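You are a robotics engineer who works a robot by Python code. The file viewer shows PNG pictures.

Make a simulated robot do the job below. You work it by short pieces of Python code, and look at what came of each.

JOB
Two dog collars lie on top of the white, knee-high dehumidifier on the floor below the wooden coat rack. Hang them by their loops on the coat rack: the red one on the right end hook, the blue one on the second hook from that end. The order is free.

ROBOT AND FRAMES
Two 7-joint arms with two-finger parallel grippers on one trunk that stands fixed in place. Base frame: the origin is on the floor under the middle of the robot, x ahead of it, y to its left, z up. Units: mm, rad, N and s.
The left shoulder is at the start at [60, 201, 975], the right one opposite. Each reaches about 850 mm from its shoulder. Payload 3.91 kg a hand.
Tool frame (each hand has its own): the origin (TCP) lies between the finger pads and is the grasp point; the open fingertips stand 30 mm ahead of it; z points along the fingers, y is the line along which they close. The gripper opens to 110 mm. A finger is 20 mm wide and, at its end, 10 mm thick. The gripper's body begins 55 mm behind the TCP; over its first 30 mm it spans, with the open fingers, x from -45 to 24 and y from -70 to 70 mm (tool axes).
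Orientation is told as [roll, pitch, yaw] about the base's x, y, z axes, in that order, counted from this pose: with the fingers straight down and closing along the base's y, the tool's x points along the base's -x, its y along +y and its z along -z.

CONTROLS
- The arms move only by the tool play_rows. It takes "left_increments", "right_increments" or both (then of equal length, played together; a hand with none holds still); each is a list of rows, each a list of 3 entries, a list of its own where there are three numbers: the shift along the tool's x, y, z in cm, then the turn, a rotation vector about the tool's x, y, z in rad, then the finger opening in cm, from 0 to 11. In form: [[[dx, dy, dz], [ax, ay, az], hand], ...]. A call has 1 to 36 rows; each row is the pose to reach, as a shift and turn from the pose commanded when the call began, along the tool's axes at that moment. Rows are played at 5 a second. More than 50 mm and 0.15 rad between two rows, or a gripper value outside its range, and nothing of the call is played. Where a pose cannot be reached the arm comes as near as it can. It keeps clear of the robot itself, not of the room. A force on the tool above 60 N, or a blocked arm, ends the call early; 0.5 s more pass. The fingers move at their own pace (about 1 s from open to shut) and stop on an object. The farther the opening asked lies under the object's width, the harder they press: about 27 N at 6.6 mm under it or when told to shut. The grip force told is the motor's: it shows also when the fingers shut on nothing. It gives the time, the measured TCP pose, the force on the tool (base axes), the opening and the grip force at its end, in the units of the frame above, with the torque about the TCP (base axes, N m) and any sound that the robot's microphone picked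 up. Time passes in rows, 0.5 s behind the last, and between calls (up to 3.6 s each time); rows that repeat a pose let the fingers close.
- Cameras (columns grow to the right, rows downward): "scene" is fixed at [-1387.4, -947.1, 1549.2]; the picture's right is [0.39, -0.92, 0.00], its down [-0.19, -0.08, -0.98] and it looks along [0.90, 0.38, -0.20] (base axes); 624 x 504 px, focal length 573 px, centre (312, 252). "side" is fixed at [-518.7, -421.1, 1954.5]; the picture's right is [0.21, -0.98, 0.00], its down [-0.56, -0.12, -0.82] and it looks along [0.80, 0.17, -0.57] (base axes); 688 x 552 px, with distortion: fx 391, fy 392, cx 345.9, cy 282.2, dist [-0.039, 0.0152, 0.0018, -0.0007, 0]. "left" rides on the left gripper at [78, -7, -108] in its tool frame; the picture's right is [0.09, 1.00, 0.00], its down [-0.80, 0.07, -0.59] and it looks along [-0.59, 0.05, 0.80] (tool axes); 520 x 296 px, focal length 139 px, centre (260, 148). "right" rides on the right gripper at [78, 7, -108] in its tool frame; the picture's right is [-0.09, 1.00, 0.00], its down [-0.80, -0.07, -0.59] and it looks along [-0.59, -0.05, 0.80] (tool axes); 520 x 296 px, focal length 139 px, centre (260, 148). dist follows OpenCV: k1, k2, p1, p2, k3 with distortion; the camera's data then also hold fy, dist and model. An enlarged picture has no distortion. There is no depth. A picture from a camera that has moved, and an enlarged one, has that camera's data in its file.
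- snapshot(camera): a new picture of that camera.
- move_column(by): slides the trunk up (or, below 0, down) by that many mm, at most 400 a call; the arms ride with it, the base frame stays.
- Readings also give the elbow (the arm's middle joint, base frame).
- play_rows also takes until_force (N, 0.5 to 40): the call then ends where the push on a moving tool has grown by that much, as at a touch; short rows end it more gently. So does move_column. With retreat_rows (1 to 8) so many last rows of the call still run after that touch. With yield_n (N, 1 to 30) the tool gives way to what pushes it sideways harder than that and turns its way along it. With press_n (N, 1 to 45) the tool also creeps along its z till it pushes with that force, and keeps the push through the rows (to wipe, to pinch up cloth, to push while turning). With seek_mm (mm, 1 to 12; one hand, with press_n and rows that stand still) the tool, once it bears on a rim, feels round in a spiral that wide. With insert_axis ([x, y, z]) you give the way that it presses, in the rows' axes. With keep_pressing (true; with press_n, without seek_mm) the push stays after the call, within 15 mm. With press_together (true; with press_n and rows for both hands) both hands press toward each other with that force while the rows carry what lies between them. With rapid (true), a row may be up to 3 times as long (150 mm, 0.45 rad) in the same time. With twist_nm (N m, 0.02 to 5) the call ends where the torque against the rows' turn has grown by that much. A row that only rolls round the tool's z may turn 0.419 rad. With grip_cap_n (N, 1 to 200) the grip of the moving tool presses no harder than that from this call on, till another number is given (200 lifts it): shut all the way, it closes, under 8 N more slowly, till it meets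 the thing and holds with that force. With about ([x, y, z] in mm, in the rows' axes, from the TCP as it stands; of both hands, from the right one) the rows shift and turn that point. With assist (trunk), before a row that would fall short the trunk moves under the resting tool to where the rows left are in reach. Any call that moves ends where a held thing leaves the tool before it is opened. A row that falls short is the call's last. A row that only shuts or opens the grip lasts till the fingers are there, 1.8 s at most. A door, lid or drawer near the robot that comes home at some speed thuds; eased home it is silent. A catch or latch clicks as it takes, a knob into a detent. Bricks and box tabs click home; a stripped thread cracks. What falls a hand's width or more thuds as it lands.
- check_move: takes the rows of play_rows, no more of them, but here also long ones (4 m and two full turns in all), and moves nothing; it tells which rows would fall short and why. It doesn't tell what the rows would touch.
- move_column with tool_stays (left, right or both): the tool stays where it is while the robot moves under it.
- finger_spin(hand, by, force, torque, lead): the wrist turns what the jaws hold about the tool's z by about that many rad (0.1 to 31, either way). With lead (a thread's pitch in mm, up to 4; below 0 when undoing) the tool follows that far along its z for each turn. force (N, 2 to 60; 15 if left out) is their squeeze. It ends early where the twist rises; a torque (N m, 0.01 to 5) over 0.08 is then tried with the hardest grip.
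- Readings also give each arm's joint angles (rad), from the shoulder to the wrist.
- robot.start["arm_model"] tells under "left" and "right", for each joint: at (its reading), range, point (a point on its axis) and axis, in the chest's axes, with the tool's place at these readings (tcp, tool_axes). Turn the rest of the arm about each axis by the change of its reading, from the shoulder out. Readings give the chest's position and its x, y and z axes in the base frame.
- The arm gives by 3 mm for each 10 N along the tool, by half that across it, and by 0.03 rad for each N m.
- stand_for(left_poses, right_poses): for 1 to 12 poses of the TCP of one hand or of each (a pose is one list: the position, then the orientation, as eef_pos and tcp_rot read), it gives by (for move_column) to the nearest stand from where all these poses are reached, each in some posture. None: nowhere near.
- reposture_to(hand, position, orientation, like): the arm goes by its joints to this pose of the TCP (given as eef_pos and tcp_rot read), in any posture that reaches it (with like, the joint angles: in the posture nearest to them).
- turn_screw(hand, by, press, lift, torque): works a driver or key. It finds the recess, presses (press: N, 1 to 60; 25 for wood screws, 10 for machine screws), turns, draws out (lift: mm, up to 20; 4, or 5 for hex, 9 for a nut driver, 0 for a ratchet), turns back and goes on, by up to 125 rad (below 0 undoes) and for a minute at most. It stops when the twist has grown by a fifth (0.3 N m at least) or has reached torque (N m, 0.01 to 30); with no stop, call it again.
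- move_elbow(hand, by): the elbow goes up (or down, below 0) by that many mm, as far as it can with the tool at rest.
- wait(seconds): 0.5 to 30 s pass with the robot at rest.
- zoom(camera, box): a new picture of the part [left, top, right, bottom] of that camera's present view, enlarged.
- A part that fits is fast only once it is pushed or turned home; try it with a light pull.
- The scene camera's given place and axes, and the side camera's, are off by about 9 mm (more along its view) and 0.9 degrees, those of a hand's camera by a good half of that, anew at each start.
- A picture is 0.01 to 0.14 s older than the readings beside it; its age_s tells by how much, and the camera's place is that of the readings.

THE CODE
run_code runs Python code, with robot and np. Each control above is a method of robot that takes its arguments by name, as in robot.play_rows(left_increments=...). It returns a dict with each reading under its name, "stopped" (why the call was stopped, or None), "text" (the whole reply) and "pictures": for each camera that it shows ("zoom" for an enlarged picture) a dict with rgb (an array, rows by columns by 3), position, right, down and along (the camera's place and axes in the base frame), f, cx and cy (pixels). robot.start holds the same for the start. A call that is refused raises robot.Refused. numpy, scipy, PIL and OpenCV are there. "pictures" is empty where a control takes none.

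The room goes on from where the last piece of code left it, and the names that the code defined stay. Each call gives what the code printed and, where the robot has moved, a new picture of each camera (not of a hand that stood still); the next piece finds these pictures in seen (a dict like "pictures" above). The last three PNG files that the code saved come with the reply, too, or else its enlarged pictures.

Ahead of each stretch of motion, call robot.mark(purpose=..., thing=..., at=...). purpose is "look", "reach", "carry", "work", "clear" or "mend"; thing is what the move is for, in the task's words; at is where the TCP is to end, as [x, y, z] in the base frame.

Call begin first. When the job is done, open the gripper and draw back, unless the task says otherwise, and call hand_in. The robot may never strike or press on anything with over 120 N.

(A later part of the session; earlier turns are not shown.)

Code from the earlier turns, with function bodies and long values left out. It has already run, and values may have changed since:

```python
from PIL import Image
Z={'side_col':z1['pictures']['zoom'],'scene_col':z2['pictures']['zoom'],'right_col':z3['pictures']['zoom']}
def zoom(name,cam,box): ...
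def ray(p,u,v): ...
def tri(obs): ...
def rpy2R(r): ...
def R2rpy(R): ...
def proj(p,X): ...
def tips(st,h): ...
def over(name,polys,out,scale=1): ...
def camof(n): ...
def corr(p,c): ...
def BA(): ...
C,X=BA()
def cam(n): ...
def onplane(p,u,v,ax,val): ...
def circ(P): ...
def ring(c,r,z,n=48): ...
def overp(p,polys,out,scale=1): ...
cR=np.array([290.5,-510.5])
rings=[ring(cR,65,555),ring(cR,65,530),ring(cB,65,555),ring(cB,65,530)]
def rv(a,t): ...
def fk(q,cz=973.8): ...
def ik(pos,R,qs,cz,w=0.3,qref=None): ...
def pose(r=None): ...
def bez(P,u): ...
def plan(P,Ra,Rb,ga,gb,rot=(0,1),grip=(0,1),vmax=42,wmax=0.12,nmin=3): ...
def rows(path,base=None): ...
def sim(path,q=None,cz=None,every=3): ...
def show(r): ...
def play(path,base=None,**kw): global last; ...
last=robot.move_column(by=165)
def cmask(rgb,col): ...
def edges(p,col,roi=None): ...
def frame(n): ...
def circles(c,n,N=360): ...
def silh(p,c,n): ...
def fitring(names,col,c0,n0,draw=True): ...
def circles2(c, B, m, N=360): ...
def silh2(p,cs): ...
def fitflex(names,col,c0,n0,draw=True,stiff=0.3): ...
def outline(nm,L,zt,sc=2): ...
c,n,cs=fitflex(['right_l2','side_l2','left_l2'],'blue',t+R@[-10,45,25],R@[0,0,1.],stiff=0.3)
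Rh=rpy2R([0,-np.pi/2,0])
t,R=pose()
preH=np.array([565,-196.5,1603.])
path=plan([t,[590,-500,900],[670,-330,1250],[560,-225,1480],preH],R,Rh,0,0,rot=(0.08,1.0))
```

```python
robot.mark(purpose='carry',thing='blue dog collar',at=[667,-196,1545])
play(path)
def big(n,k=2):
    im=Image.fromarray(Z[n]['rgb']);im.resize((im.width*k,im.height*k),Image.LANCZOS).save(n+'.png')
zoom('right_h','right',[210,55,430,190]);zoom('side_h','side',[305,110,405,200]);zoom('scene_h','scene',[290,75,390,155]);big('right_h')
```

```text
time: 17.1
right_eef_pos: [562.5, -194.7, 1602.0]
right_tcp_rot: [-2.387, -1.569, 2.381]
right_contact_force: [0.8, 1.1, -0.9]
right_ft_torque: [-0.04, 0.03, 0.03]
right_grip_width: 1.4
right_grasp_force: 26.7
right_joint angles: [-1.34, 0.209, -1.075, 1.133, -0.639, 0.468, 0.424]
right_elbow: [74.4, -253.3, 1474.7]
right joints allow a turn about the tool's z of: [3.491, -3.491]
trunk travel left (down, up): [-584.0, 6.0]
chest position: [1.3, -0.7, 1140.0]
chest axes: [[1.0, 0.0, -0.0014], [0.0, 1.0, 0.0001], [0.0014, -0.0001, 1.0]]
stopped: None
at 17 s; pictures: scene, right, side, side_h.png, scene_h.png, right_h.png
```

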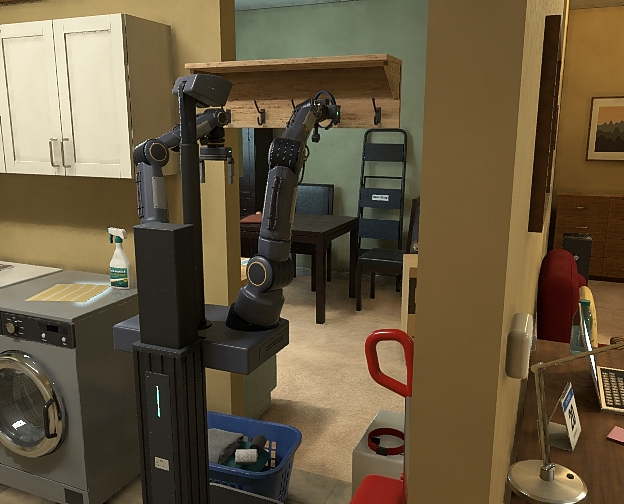

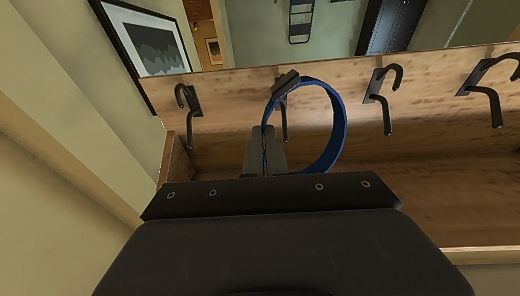

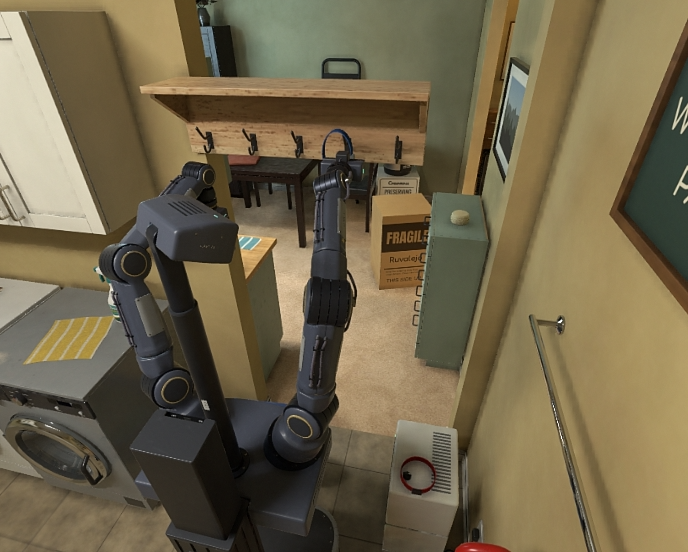

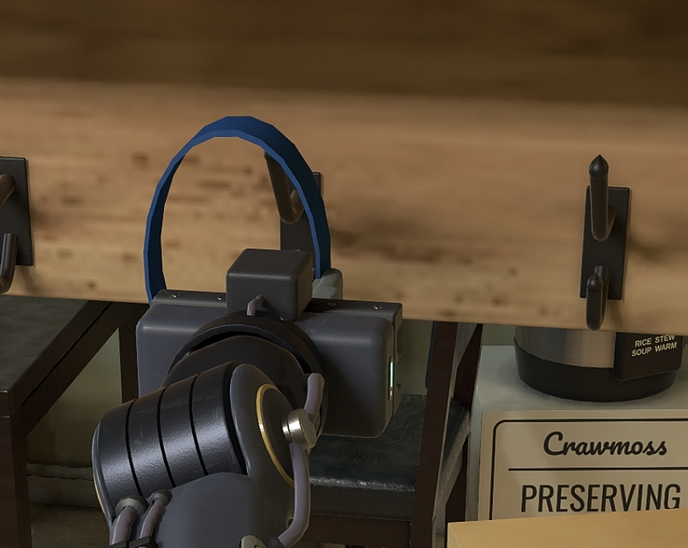

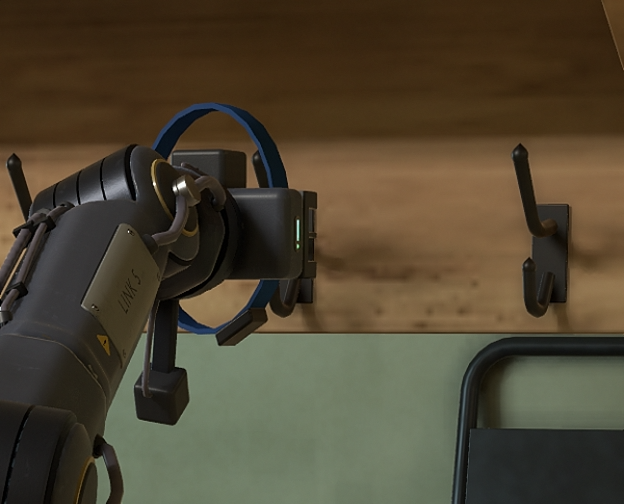

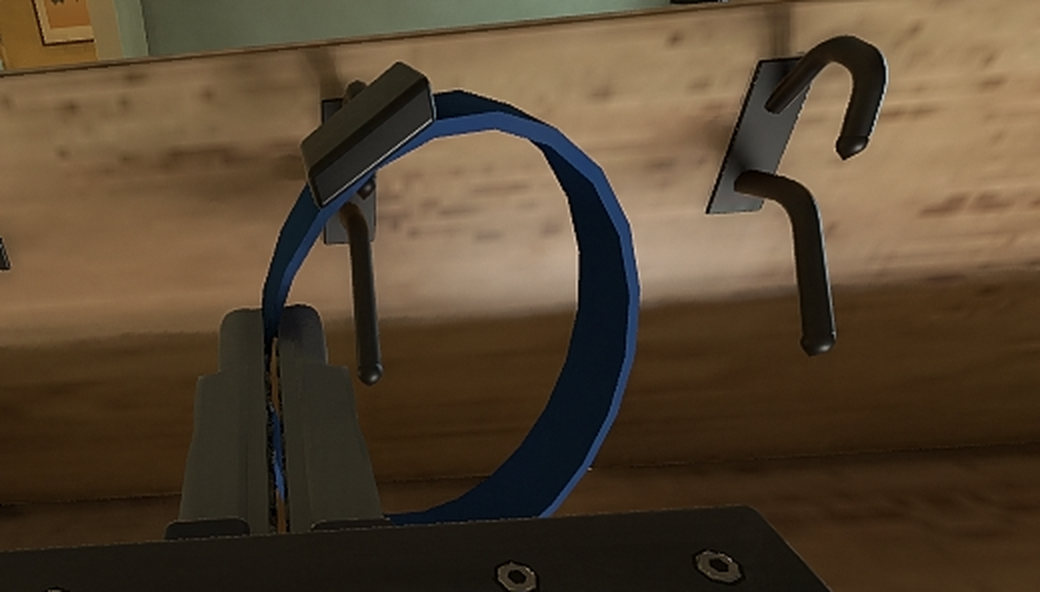

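```python
t,R=pose();print(R)
print('outer top',outline('right_h',[(497,112),(552,128),(602,171),(629,226),(640,293),(634,362),(615,420),(587,473),(550,515)],12.8).tolist())
print('inner far',outline('right_h',[(572,190),(580,250),(577,315),(563,378),(538,425),(505,467),(460,498),(400,514)],37.8).tolist())
print('side inner near',outline('side_h',[(161,250),(165,207),(177,172),(195,147),(217,136),(240,137),(262,146),(284,168),(303,200),(314,240)],12.8,1).tolist())
print('scene near',outline('scene_h',[(153,148),(172,118),(197,103),(215,103),(240,115),(262,145),(270,185),(180,325),(200,334)],12.8,1).tolist())
zoom('right_h1','right',[155,70,225,160]);big('right_h1')
for nm,o in {'tip2':[(cam('right_h'),370/2,381/2),(cam('side_hook'),128,157),(cam('scene_hook'),114.5,200)],
 'low2':[(cam('right_h'),366/2,194/2),(cam('side_hook'),140,289),(cam('scene_hook'),129,322.5)],
 'pl2tr':[(cam('right_h'),326/2,245/2),(cam('side_hook'),183,194),(cam('scene_hook'),175.5,265.5)],
 'pl2br':[(cam('right_h'),323/2,100/2),(cam('side_hook'),182,318),(cam('scene_hook'),174,371)],
 'tip3':[(cam('right_h'),811/2,355/2),(cam('side_rack'),350,292),(cam('scene_h'),14,154)]}.items(): print(nm,*tri(o))
```

```text
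[[ 0.001  0.006  1.   ]
 [-0.001  1.    -0.006]
 [-1.    -0.001  0.001]]
outer top [[53.8, 42.6], [50.3, 52.9], [41.8, 63.8], [30.6, 71.8], [15.6, 78.0], [-1.9, 81.6], [-18.6, 81.5], [-35.8, 78.7], [-50.8, 72.1]]
inner far [[30.3, 71.2], [15.4, 76.3], [-2.7, 79.5], [-22.6, 80.0], [-39.0, 76.1], [-55.0, 68.8], [-67.4, 56.2], [-73.0, 37.1]]
side inner near [[-19.0, 73.9], [-39.2, 71.1], [-55.5, 64.6], [-67.2, 55.5], [-72.6, 44.9], [-72.6, 34.0], [-69.1, 23.6], [-59.8, 13.3], [-45.7, 4.4], [-27.7, -0.8]]
scene near [[-52.1, 72.3], [-68.5, 60.5], [-76.5, 45.0], [-76.2, 33.9], [-69.3, 18.5], [-52.5, 4.9], [-30.4, -0.2], [47.5, 55.1], [52.6, 42.5]]
tip2 [ 650.5 -159.7 1655.5] [1.1, 0.3, 1.2]
low2 [ 672.4 -159.8 1592.1] [1.0, 0.4, 1.4]
pl2tr [ 712.1 -171.3 1624.2] [0.2, 0.5, 0.4]
pl2br [ 711.3 -171.3 1567.5] [0.5, 0.3, 0.7]
tip3 [ 648.1   -0.4 1655.5] [0.3, 0.4, 0.5]
at 17 s; pictures: right_h1.png
```

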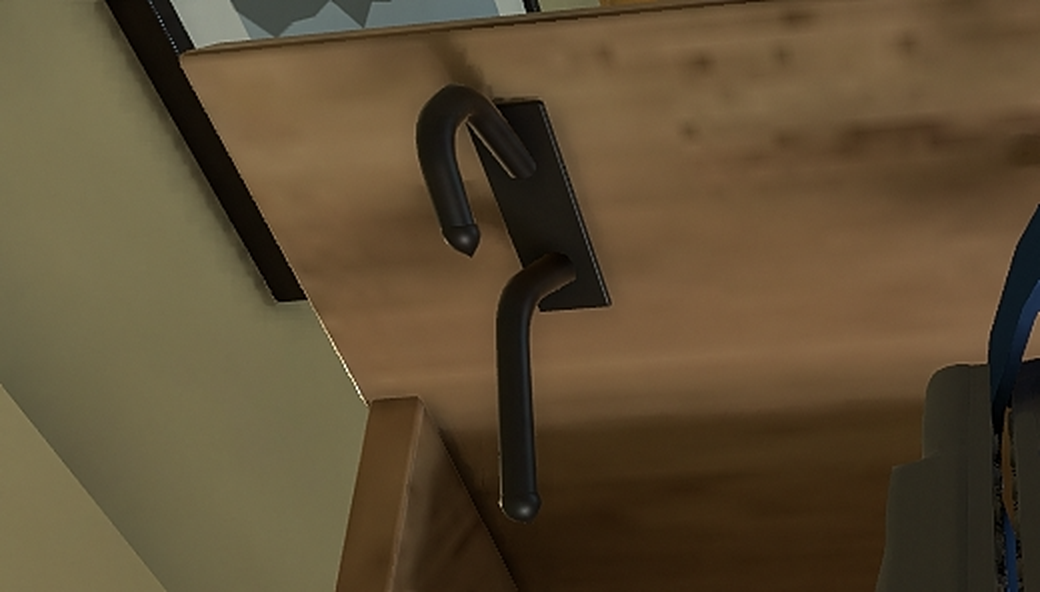

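```python
t,R=pose()
end=np.array([669,-200,1548.5])
path=plan([t,[600,-201,1595],[650,-200,1598],[672,-200,1603],[670,-200,1590],end],R,Rh,0,0,vmax=11)
for p_,_,_ in path: print(p_.round(1),'near edge',round(p_[0]+12.8),'top',round(p_[2]+72.7),'bottom',round(p_[2]-50.5))
chk=robot.check_move(right_increments=rows(path))['text'];print(chk)
if 'every row' in chk:
    robot.mark(purpose='carry',thing='blue dog collar',at=end.tolist())
    play(path,until_force=6)
    zoom('right_i','right',[210,55,430,190]);zoom('side_i','side',[315,120,395,192]);zoom('scene_i','scene',[300,85,390,157]);big('right_i')
```

```text
[ 564.5 -195.  1601.6] near edge 577 top 1674 bottom 1551
[ 569.5 -195.8 1600.8] near edge 582 top 1674 bottom 1550
[ 577.6 -196.7 1599.9] near edge 590 top 1673 bottom 1549
[ 588.  -197.7 1599. ] near edge 601 top 1672 bottom 1548
[ 598.5 -198.5 1598.4] near edge 611 top 1671 bottom 1548
[ 609.  -199.  1598.1] near edge 622 top 1671 bottom 1548
[ 619.5 -199.4 1597.9] near edge 632 top 1671 bottom 1547
[ 630.  -199.7 1597.8] near edge 643 top 1670 bottom 1547
[ 640.6 -199.9 1597.4] near edge 653 top 1670 bottom 1547
[ 651.  -200.  1596.3] near edge 664 top 1669 bottom 1546
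[ 660.9 -200.  1592.8] near edge 674 top 1666 bottom 1542
[ 667.3 -200.  1584.7] near edge 680 top 1657 bottom 1534
[ 669.1 -200.  1574.4] near edge 682 top 1647 bottom 1524
[ 669.3 -200.  1563.8] near edge 682 top 1637 bottom 1513
[ 669.2 -200.  1555.7] near edge 682 top 1628 bottom 1505
[ 669.1 -200.  1550.6] near edge 682 top 1623 bottom 1500
[ 669.  -200.  1548.5] near edge 682 top 1621 bottom 1498
every row is in reach
time: 23.5
right_eef_pos: [668.5, -199.2, 1549.8]
right_tcp_rot: [-1.262, -1.568, 1.268]
right_contact_force: [0.0, -0.2, -0.4]
right_ft_torque: [-0.05, 0.03, 0.01]
right_grip_width: 1.4
right_grasp_force: 27.5
right_joint angles: [-0.759, 0.433, -0.737, 0.972, -0.225, 0.295, 0.148]
right_elbow: [162.2, -214.7, 1461.5]
right joints allow a turn about the tool's z of: [3.665, -3.665]
trunk travel left (down, up): [-584.0, 6.0]
chest position: [1.8, -0.5, 1140.0]
chest axes: [[1.0, 0.0, -0.0018], [0.0, 1.0, -0.0001], [0.0018, 0.0001, 1.0]]
stopped: None
at 23 s; pictures: scene, right, side, side_i.png, scene_i.png, right_i.png
```

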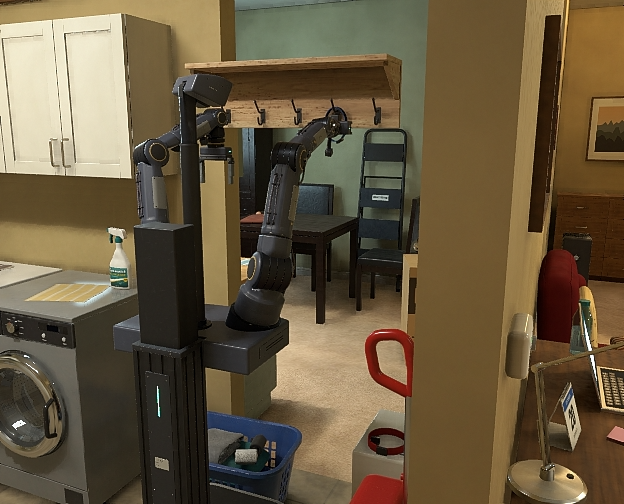

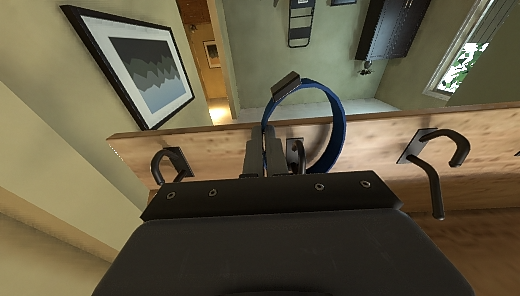

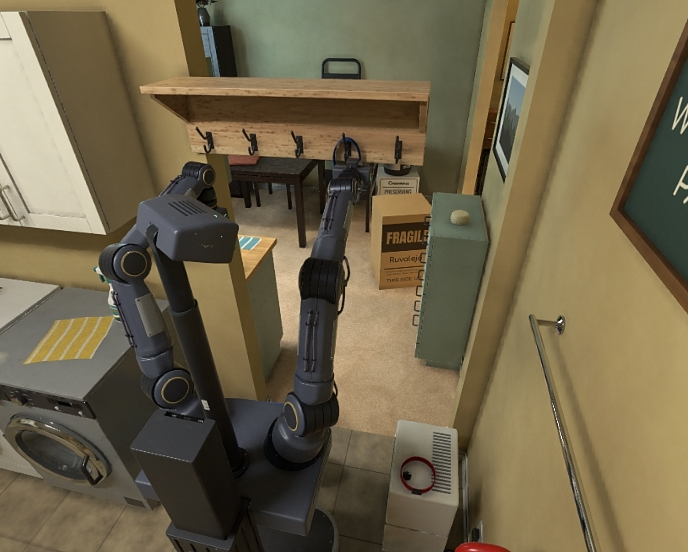

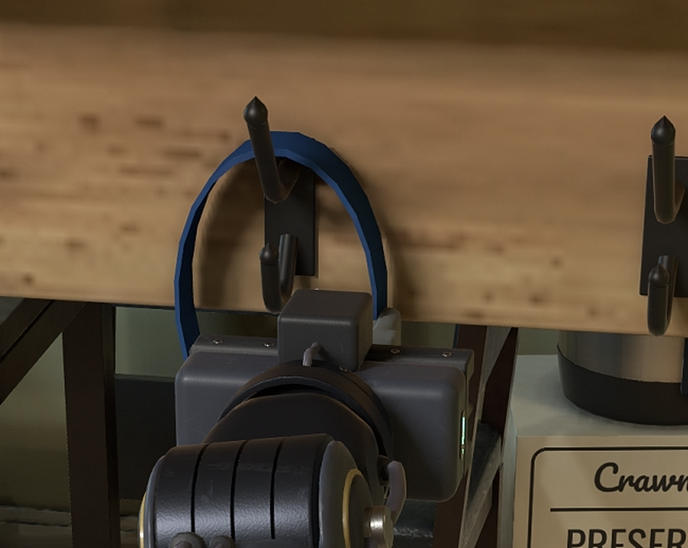

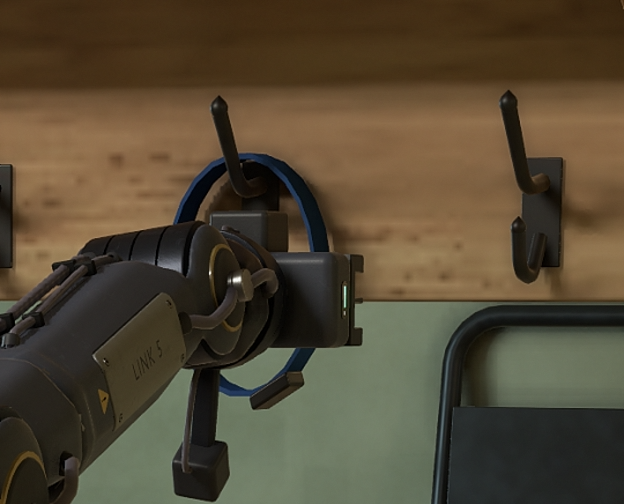

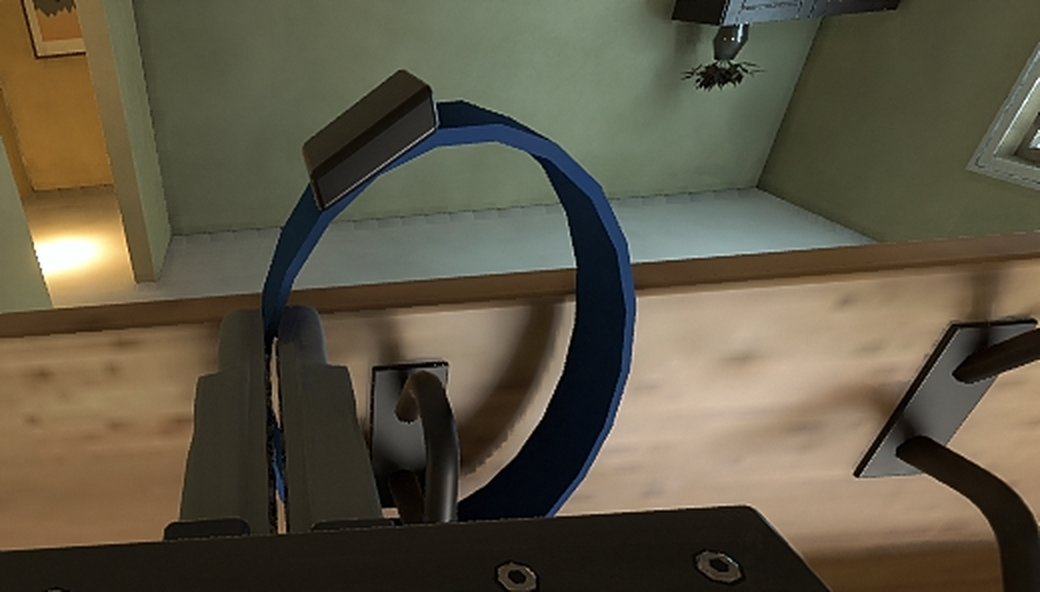

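```python
t,R=pose()
robot.mark(purpose='clear',thing='blue dog collar',at=[585,-205,1540])
play([(t+[0,0,-4],R,0),(t+[0,0,-4],R,1.5),(t+[0,-3,-4],R,3.0),(t+[0,-5,-4],R,4.0)])
zoom('right_i','right',[210,55,430,190]);zoom('side_i','side',[315,120,395,192]);zoom('scene_i','scene',[300,85,390,157]);big('right_i')
```

```text
time: 24.9
right_eef_pos: [668.7, -203.4, 1545.0]
right_tcp_rot: [-0.584, -1.568, 0.587]
right_contact_force: [0.2, 0.3, -0.2]
right_ft_torque: [0.02, 0.01, 0.0]
right_grip_width: 40.3
right_grasp_force: 0.0
right_joint angles: [-0.75, 0.422, -0.728, 0.993, -0.223, 0.281, 0.14]
right_elbow: [159.8, -218.3, 1458.1]
right joints allow a turn about the tool's z of: [3.665, -3.665]
trunk travel left (down, up): [-584.0, 6.0]
chest position: [1.7, -0.6, 1140.0]
chest axes: [[1.0, 0.0, -0.0018], [0.0, 1.0, 0.0], [0.0018, 0.0, 1.0]]
stopped: None
at 25 s; pictures: scene, right, side, side_i.png, scene_i.png, right_i.png
```

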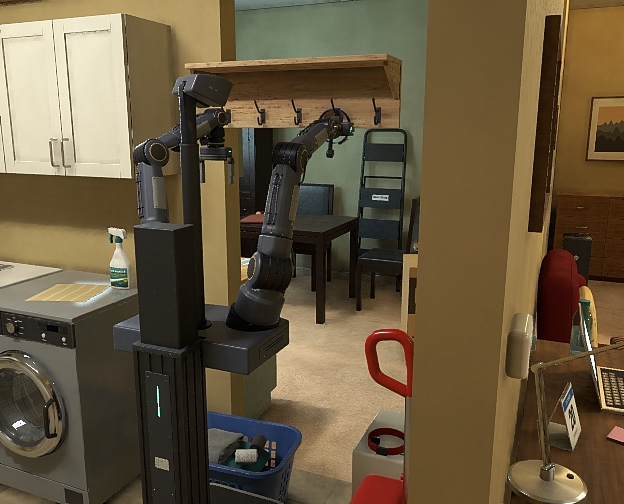

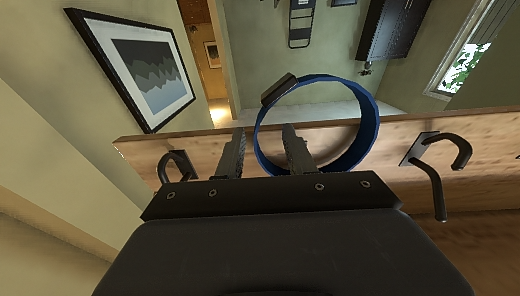

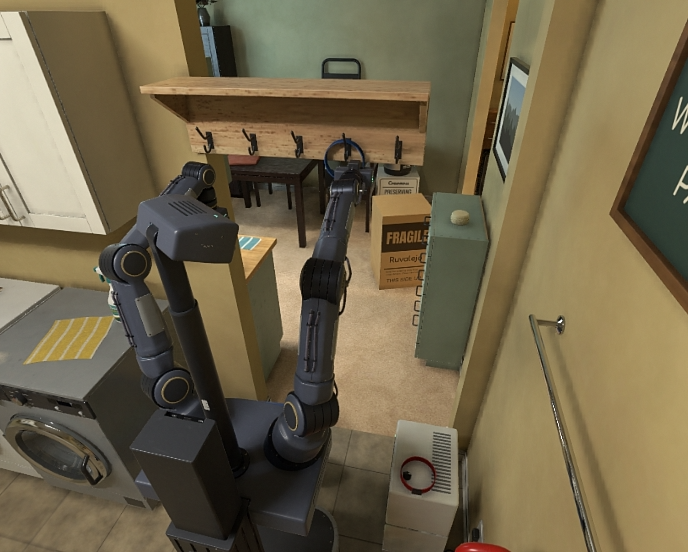

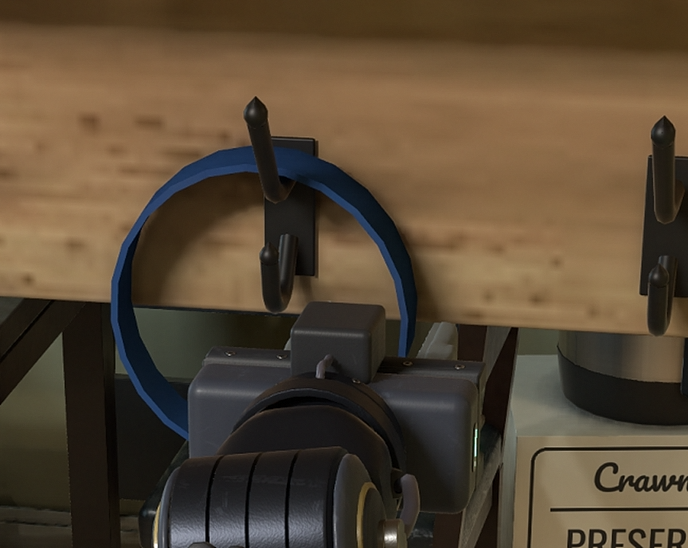

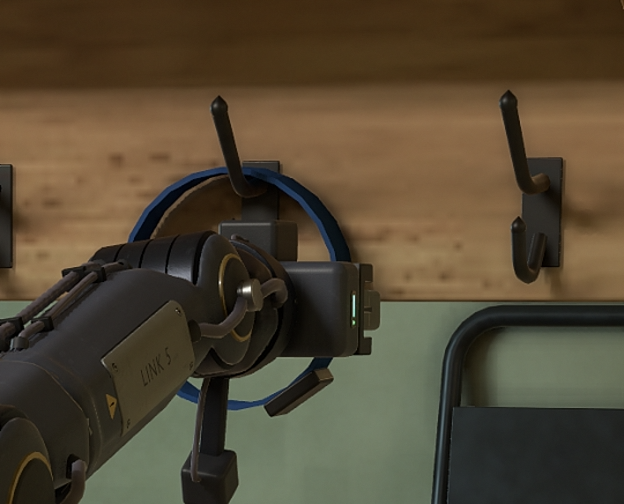

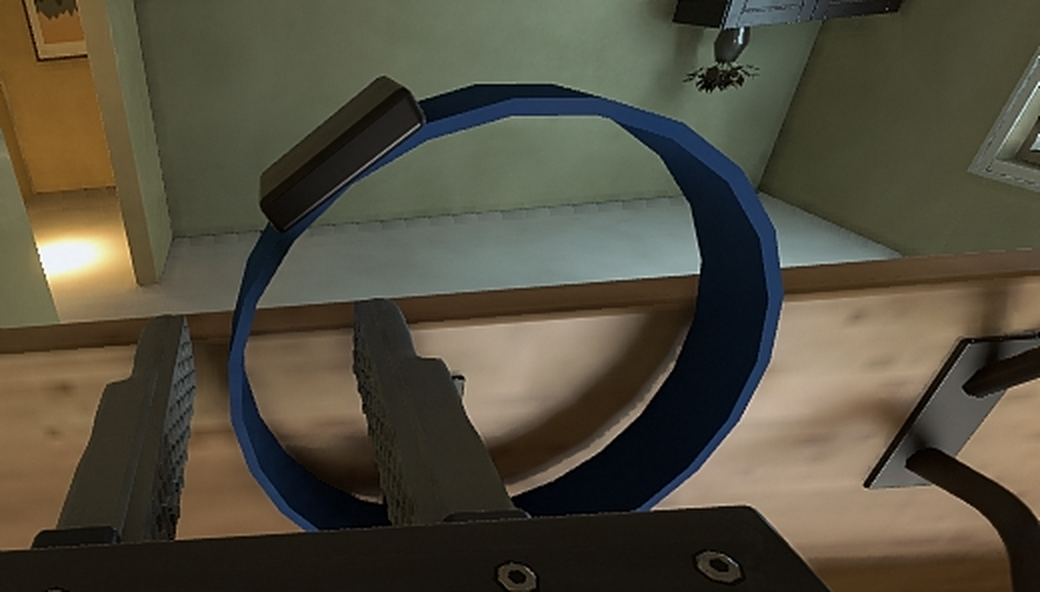

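```python
p=cam('right_pre');print('knob base',circ(np.array([onplane(p,u/3,v/3,2,538) for u,v in [(262,366),(295,366),(330,382),(355,410),(362,445),(352,478),(332,494)]])))
RgR=rpy2R([0,0,np.radians(12)]);gR=np.r_[cR,567.5]-(63-6)*RgR[:,1];preR=gR+[0,0,65];print(gR)
t,R=pose();back=t+[-70,0,0]
p1=plan([t,back],R,R,4,4,vmax=30)
p2=plan([back,[580,-270,1420],[680,-420,1150],[520,-560,850],preR+[0,0,130],preR],R,RgR,4,4,rot=(0,0.92))
print(len(p1),len(p2));sim(p1+p2,every=2)
print(robot.check_move(right_increments=rows((p1+p2)[-36:]))['text'])
```

```text
knob base (array([ 284.554, -469.457]), np.float64(15.58371346253702), array([-0.6,  0.1,  0.7,  0.4, -1. , -0.6,  0.9]))
[ 302.351 -566.254  567.5  ]
6 29
0 [ 664. -203. 1545.] [-0.77  0.42 -0.75  1.01 -0.23  0.27  0.15] 0.0 elb [ 158. -218. 1463.] d 568.0
2 [ 634. -203. 1545.] [-0.95  0.35 -0.9   1.14 -0.32  0.25  0.23] 0.0 elb [ 126. -223. 1471.] d 548.0
4 [ 604. -203. 1545.] [-1.19  0.29 -1.1   1.25 -0.43  0.24  0.32] 0.0 elb [  96. -229. 1475.] d 528.0
6 [ 598. -207. 1538.] [-1.25  0.27 -1.17  1.29 -0.46  0.22  0.35] 0.0 elb [  88. -232. 1476.] d 519.0
8 [ 597. -232. 1492.] [-1.29  0.23 -1.26  1.45 -0.49  0.09  0.36] 0.0 elb [  81. -244. 1475.] d 487.0
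10 [ 600. -270. 1420.] [-1.03  0.15 -1.04  1.59 -0.54 -0.01  0.31] 0.0 elb [  86. -276. 1469.] d 455.0
12 [ 602. -309. 1347.] [ 0.11  0.11  0.05  1.67 -0.66  0.    0.28] 0.0 elb [  96. -320. 1455.] d 437.0
14 [ 599. -346. 1274.] [ 0.83  0.21  0.74  1.69 -0.53  0.09 -0.01] 0.0 elb [ 108. -364. 1433.] d 432.0
16 [ 589. -383. 1201.] [ 1.    0.33  0.84  1.68 -0.53  0.22 -0.16] 0.0 elb [ 120. -398. 1409.] d 435.0
18 [ 573. -418. 1128.] [ 1.04  0.44  0.81  1.64 -0.56  0.36 -0.25] 0.0 elb [ 133. -423. 1384.] d 445.0
20 [ 550. -451. 1057.] [ 1.04  0.55  0.74  1.58 -0.61  0.49 -0.32] 0.0 elb [ 149. -444. 1359.] d 457.0
22 [ 519. -481.  986.] [ 1.04  0.66  0.65  1.53 -0.67  0.6  -0.37] 0.0 elb [ 165. -460. 1331.] d 470.0
24 [ 482. -508.  919.] [ 1.04  0.76  0.56  1.48 -0.74  0.67 -0.41] 0.0 elb [ 178. -475. 1301.] d 481.0
26 [ 438. -531.  853.] [ 1.06  0.87  0.47  1.44 -0.8   0.69 -0.45] 0.0 elb [ 186. -488. 1268.] d 490.0
28 [ 389. -550.  789.] [ 1.1   0.98  0.38  1.41 -0.87  0.66 -0.47] 0.0 elb [ 186. -501. 1233.] d 496.0
30 [ 340. -562.  724.] [ 1.16  1.09  0.31  1.38 -0.93  0.57 -0.5 ] 0.0 elb [ 179. -514. 1192.] d 502.0
32 [ 306. -566.  660.] [ 1.22  1.23  0.27  1.29 -0.97  0.48 -0.53] 0.0 elb [ 171. -521. 1143.] d 519.0
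34 [ 302. -566.  632.] [ 1.22  1.31  0.26  1.22 -0.98  0.46 -0.55] 0.0 elb [ 171. -520. 1117.] d 532.0
every row is in reach
at 25 s; pictures: scene, side
```

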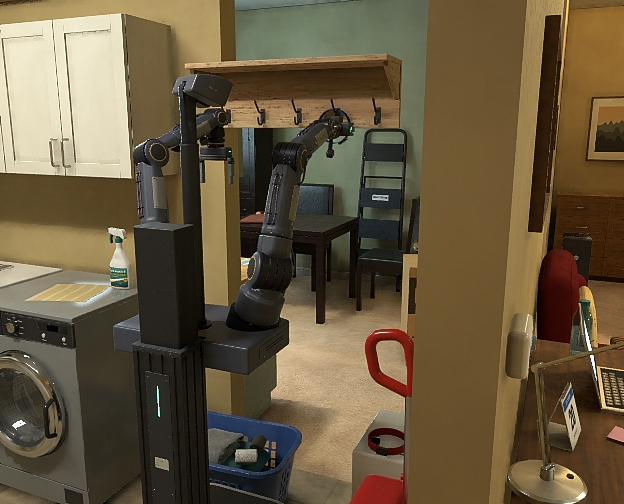

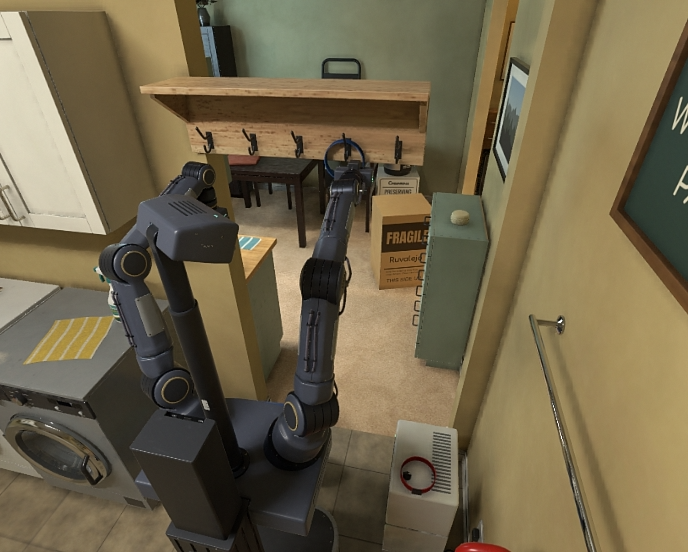

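```python
sc=corr(seen['scene'],C['scene']);print('red handle top',tri([(sc,388,330),(cam('side_rail'),222,528)]))
p2=plan([back,[630,-260,1430],[760,-400,1150],[530,-560,830],preR+[0,0,120],preR],R,RgR,4,4,rot=(0,0.8))
print(len(p1),len(p2));sim(p1+p2,every=2)
print(robot.check_move(right_increments=rows((p1+p2)[-36:]))['text'])
```

```text
red handle top (array([-139.8, -611.9, 1084.5]), [2.9, 2.9])
6 30
0 [ 664. -203. 1545.] [-0.77  0.42 -0.75  1.01 -0.23  0.27  0.15] 0.0 elb [ 158. -218. 1463.] d 568.0
2 [ 634. -203. 1545.] [-0.95  0.35 -0.9   1.14 -0.32  0.25  0.23] 0.0 elb [ 126. -223. 1471.] d 548.0
4 [ 604. -203. 1545.] [-1.19  0.29 -1.1   1.25 -0.43  0.24  0.32] 0.0 elb [  96. -229. 1475.] d 528.0
6 [ 601. -207. 1538.] [-1.23  0.28 -1.14  1.28 -0.45  0.22  0.34] 0.0 elb [  91. -231. 1476.] d 521.0
8 [ 614. -229. 1494.] [-1.1   0.26 -1.07  1.38 -0.43  0.11  0.3 ] 0.0 elb [  98. -241. 1474.] d 501.0
10 [ 632. -264. 1423.] [-0.66  0.21 -0.66  1.47 -0.4   0.05  0.17] 0.0 elb [ 117. -273. 1466.] d 482.0
12 [ 641. -299. 1351.] [-0.06  0.22 -0.09  1.5  -0.26  0.09 -0.1 ] 0.0 elb [ 135. -310. 1451.] d 475.0
14 [ 642. -335. 1278.] [ 0.26  0.29  0.15  1.5  -0.13  0.21 -0.33] 0.0 elb [ 153. -336. 1436.] d 477.0
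16 [ 635. -370. 1206.] [ 0.38  0.37  0.19  1.46 -0.1   0.37 -0.45] 0.0 elb [ 174. -352. 1421.] d 485.0
18 [ 618. -404. 1134.] [ 0.44  0.47  0.15  1.4  -0.13  0.53 -0.51] 0.0 elb [ 198. -366. 1402.] d 498.0
20 [ 593. -437. 1064.] [ 0.48  0.57  0.1   1.34 -0.17  0.66 -0.55] 0.0 elb [ 222. -378. 1379.] d 510.0
22 [ 561. -467.  996.] [ 0.52  0.68  0.04  1.29 -0.22  0.76 -0.59] 0.0 elb [ 244. -391. 1351.] d 519.0
24 [ 521. -495.  931.] [ 0.57  0.78 -0.01  1.27 -0.27  0.8  -0.64] 0.0 elb [ 260. -405. 1322.] d 523.0
26 [ 475. -519.  869.] [ 0.64  0.87 -0.05  1.28 -0.3   0.76 -0.68] 0.0 elb [ 267. -421. 1292.] d 521.0
28 [ 425. -540.  809.] [ 0.74  0.95 -0.07  1.32 -0.32  0.65 -0.75] 0.0 elb [ 263. -443. 1262.] d 513.0
30 [ 371. -555.  750.] [ 0.87  1.03 -0.06  1.36 -0.34  0.5  -0.82] 0.0 elb [ 248. -469. 1228.] d 506.0
32 [ 321. -565.  688.] [ 0.99  1.15 -0.06  1.33 -0.37  0.38 -0.89] 0.0 elb [ 230. -491. 1182.] d 511.0
34 [ 303. -566.  641.] [ 1.04  1.27 -0.05  1.25 -0.38  0.34 -0.92] 0.0 elb [ 223. -498. 1139.] d 528.0
35 [ 302. -566.  632.] [ 1.05  1.29 -0.05  1.22 -0.38  0.34 -0.92] 0.0 elb [ 223. -497. 1131.] d 532.0
every row is in reach
at 25 s; pictures: scene, side
```

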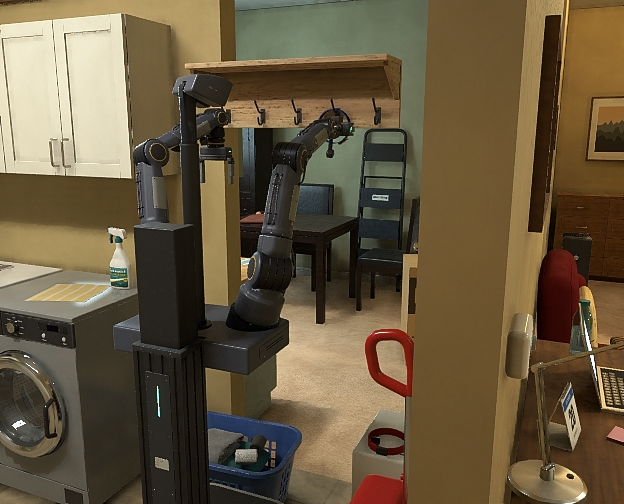

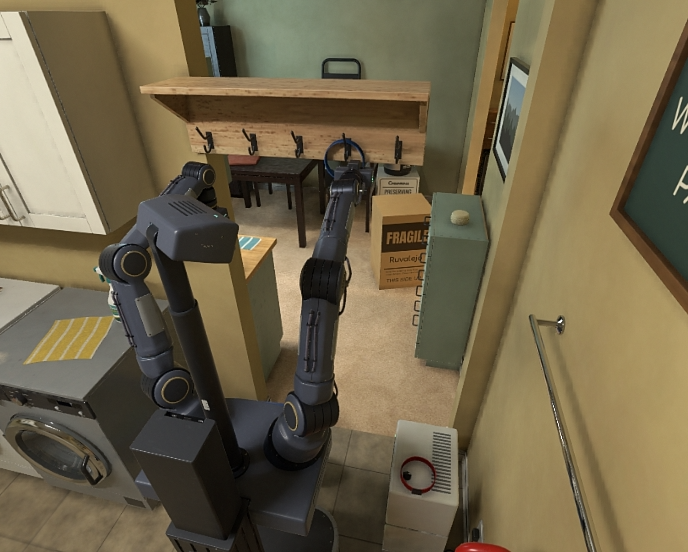

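```python
robot.mark(purpose='clear',thing='blue dog collar',at=back.tolist())
play(p1)
if last['stopped'] is None:
    t,R=pose()
    p2=plan([t,[630,-260,1430],[760,-400,1150],[530,-560,830],preR+[0,0,120],preR],R,RgR,4,4,rot=(0,0.8))
    robot.mark(purpose='reach',thing='red dog collar',at=gR.tolist())
    play(p2)
    zoom('right_pre2','right',[200,35,400,183]);zoom('side_pre2','side',[385,440,455,500]);zoom('scene_i','scene',[300,85,390,157])
    T=tips(last,'right')
    overp(cam('right_pre2'),rings[:2]+T,'right_pre2.png',2);overp(cam('side_pre2'),rings[:2]+T,'side_pre2.png',1)
```

```text
time: 26.5
right_eef_pos: [598.7, -205.0, 1545.5]
right_tcp_rot: [-0.753, -1.567, 0.758]
right_contact_force: [1.2, 0.1, 0.3]
right_ft_torque: [0.02, 0.0, 0.01]
right_grip_width: 40.3
right_grasp_force: 0.1
right_joint angles: [-1.241, 0.271, -1.136, 1.264, -0.471, 0.248, 0.353]
right_elbow: [88.9, -234.2, 1474.8]
right joints allow a turn about the tool's z of: [3.84, -3.665]
trunk travel left (down, up): [-584.0, 6.0]
chest position: [1.4, -0.5, 1140.0]
chest axes: [[1.0, 0.0, -0.0015], [0.0, 1.0, -0.0001], [0.0015, 0.0001, 1.0]]
stopped: None
time: 33.5
right_eef_pos: [306.7, -565.6, 630.2]
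right_tcp_rot: [0.004, -0.006, 0.205]
right_contact_force: [-0.3, -0.3, 0.0]
right_ft_torque: [0.0, 0.02, 0.01]
right_grip_width: 40.3
right_grasp_force: 0.0
right_joint angles: [1.042, 1.292, -0.047, 1.223, -0.361, 0.34, -0.929]
right_elbow: [223.6, -495.8, 1130.4]
right joints allow a turn about the tool's z of: [4.887, -2.618]
trunk travel left (down, up): [-584.0, 6.0]
chest position: [0.8, -1.5, 1139.6]
chest axes: [[1.0, 0.0, -0.0015], [0.0, 1.0, 0.001], [0.0015, -0.001, 1.0]]
stopped: None
at 34 s; pictures: scene, right, side, scene_i.png, right_pre2.png, side_pre2.png
```

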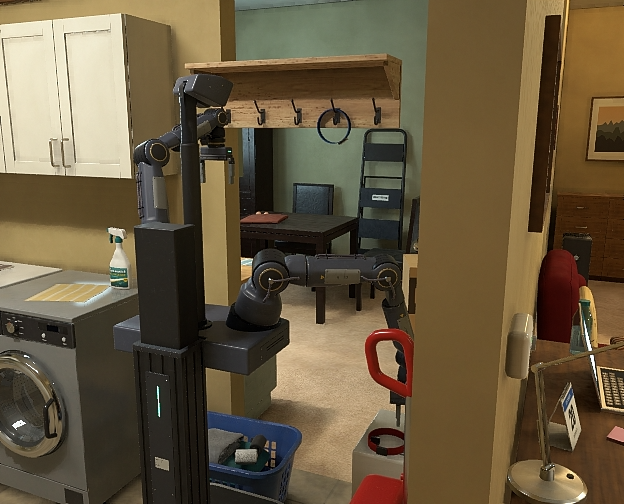

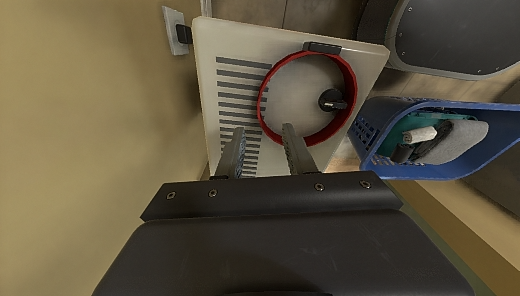

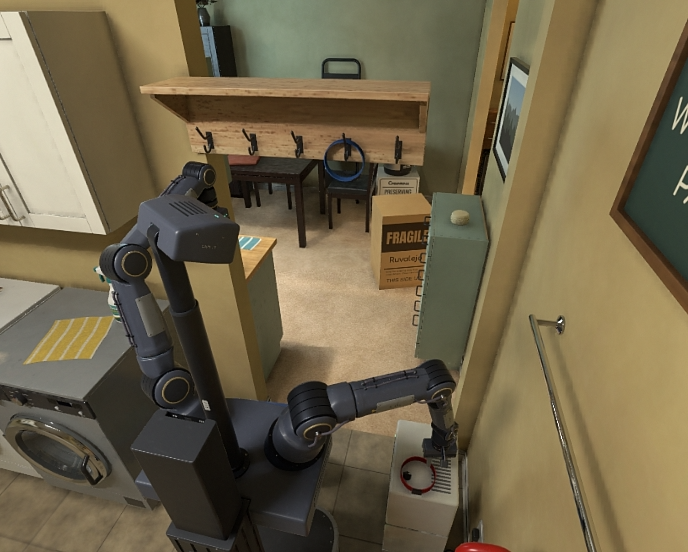

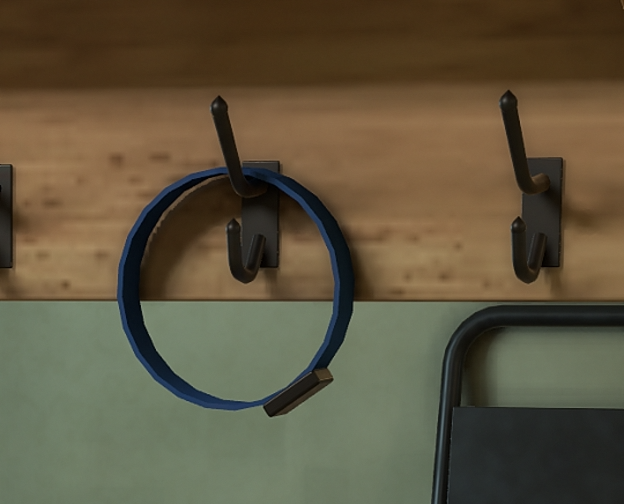

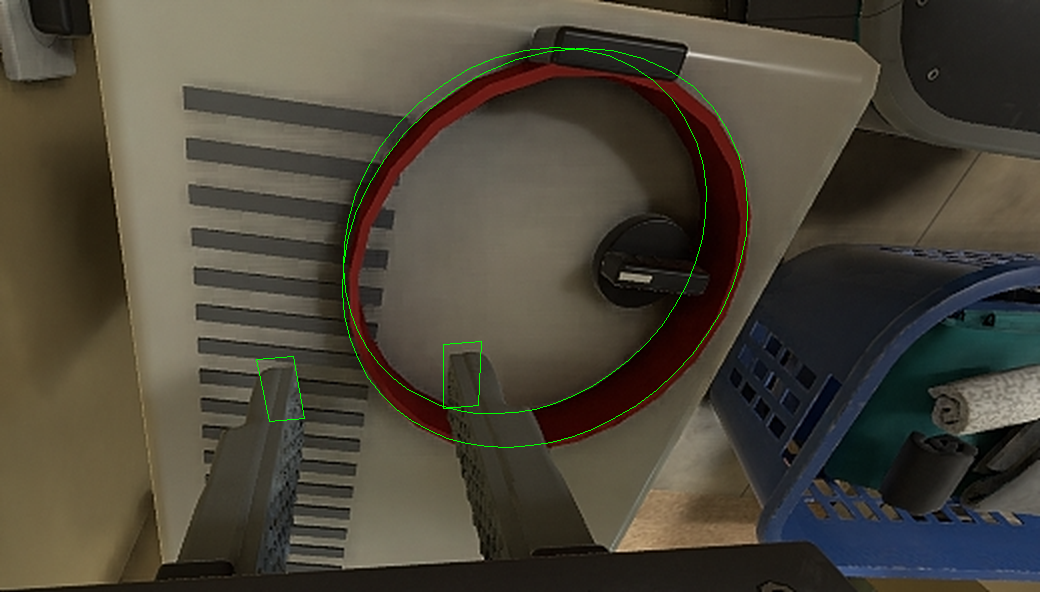

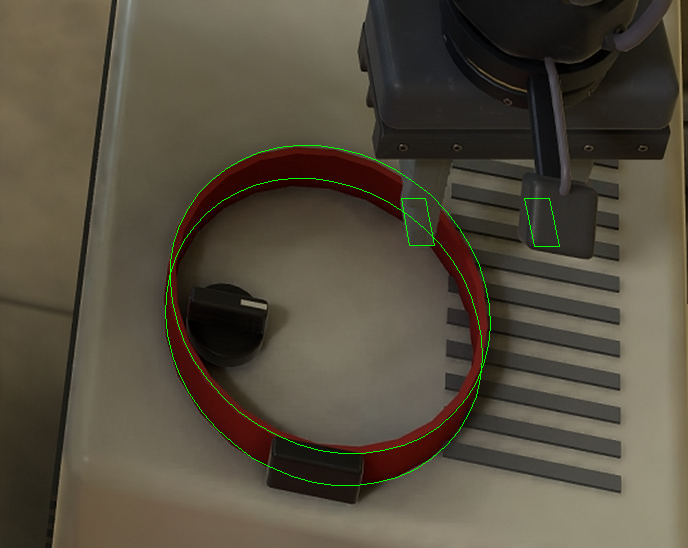

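```python
gR=np.array([304.0,-565.5,566.5])
t,R=pose()
path=plan([t,gR],R,RgR,4,3.2,vmax=20)
path+=[(gR,RgR,1.3),(gR,RgR,0)]
play(path)
zoom('right_g','right',[230,60,400,185]);zoom('side_g','side',[385,440,455,500]);zoom('scene_g','scene',[355,405,425,465]);big('right_g')
```

```text
time: 36.3
right_eef_pos: [303.9, -564.4, 567.0]
right_tcp_rot: [-0.003, 0.004, 0.21]
right_contact_force: [-0.1, 1.1, 1.1]
right_mean force: [-0.57, 1.09, 0.54]
right_ft_torque: [0.14, 0.06, -0.01]
right_grip_width: 3.1
right_grasp_force: 27.3
right_joint angles: [1.066, 1.485, -0.045, 1.007, -0.368, 0.358, -0.944]
right_elbow: [224.7, -488.8, 1066.1]
right joints allow a turn about the tool's z of: [4.887, -2.443]
trunk travel left (down, up): [-584.0, 6.0]
chest position: [0.7, -1.3, 1139.6]
chest axes: [[1.0, 0.0, -0.0015], [0.0, 1.0, 0.0009], [0.0015, -0.0009, 1.0]]
stopped: None
at 36 s; pictures: scene, right, side, side_g.png, scene_g.png, right_g.png
```

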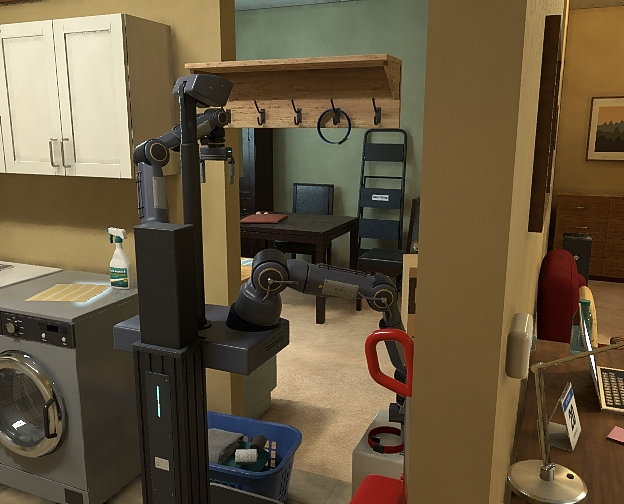

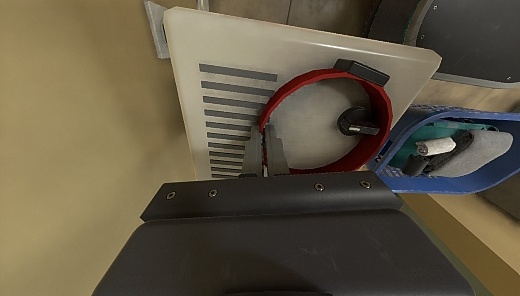

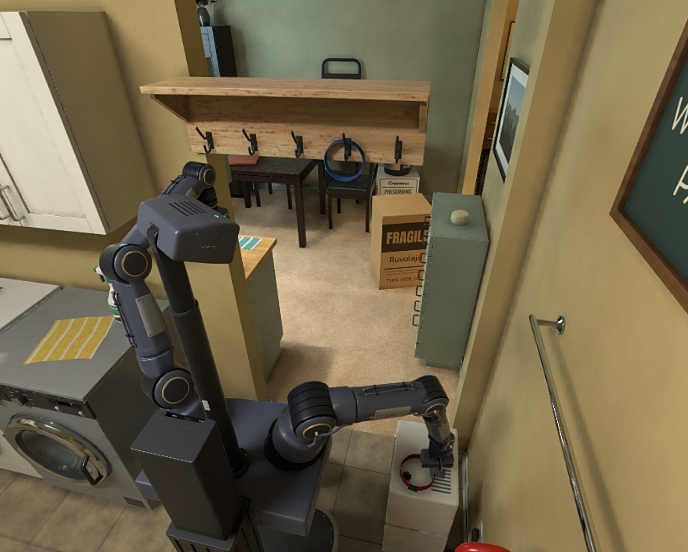

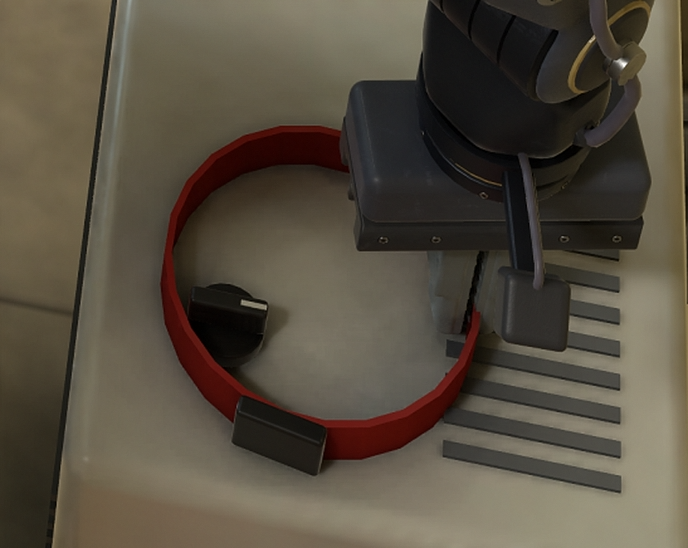

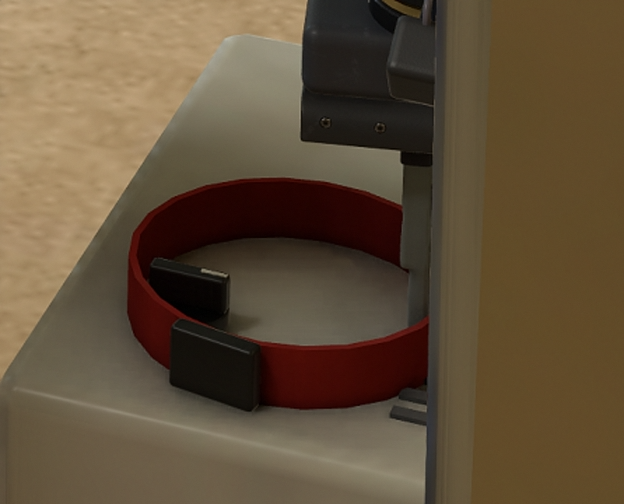

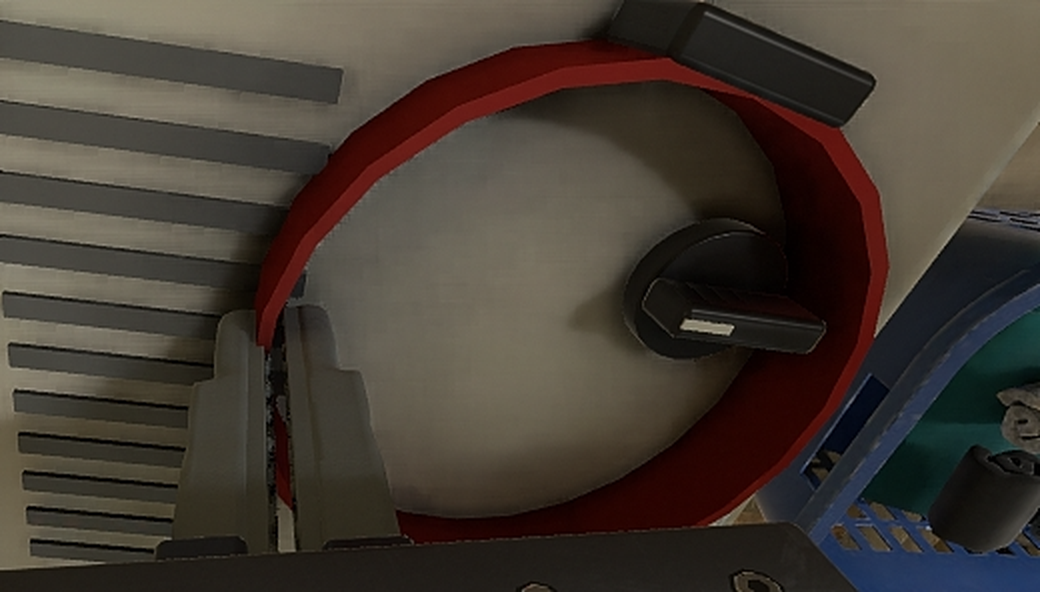

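```python
t,R=pose()
robot.mark(purpose='carry',thing='red dog collar',at=[669,-362,1552])
play(plan([t,t+[-3,5,20],t+[-2,6,80]],R,R,0,0,vmax=35))
zoom('right_g','right',[230,60,400,185]);zoom('side_g','side',[385,420,465,500]);zoom('scene_g','scene',[355,390,425,465]);big('right_g')
```

```text
time: 37.9
right_eef_pos: [301.7, -558.9, 647.4]
right_tcp_rot: [-0.008, 0.0, 0.209]
right_contact_force: [0.4, 0.6, -1.3]
right_ft_torque: [-0.01, 0.03, 0.0]
right_grip_width: 1.6
right_grasp_force: 26.9
right_joint angles: [1.014, 1.237, -0.08, 1.311, -0.368, 0.302, -0.901]
right_elbow: [229.9, -493.9, 1150.5]
right joints allow a turn about the tool's z of: [5.061, -2.618]
trunk travel left (down, up): [-584.0, 6.0]
chest position: [0.8, -1.5, 1139.6]
chest axes: [[1.0, 0.0, -0.0015], [0.0, 1.0, 0.001], [0.0015, -0.001, 1.0]]
stopped: None
at 38 s; pictures: scene, right, side, side_g.png, scene_g.png, right_g.png
```

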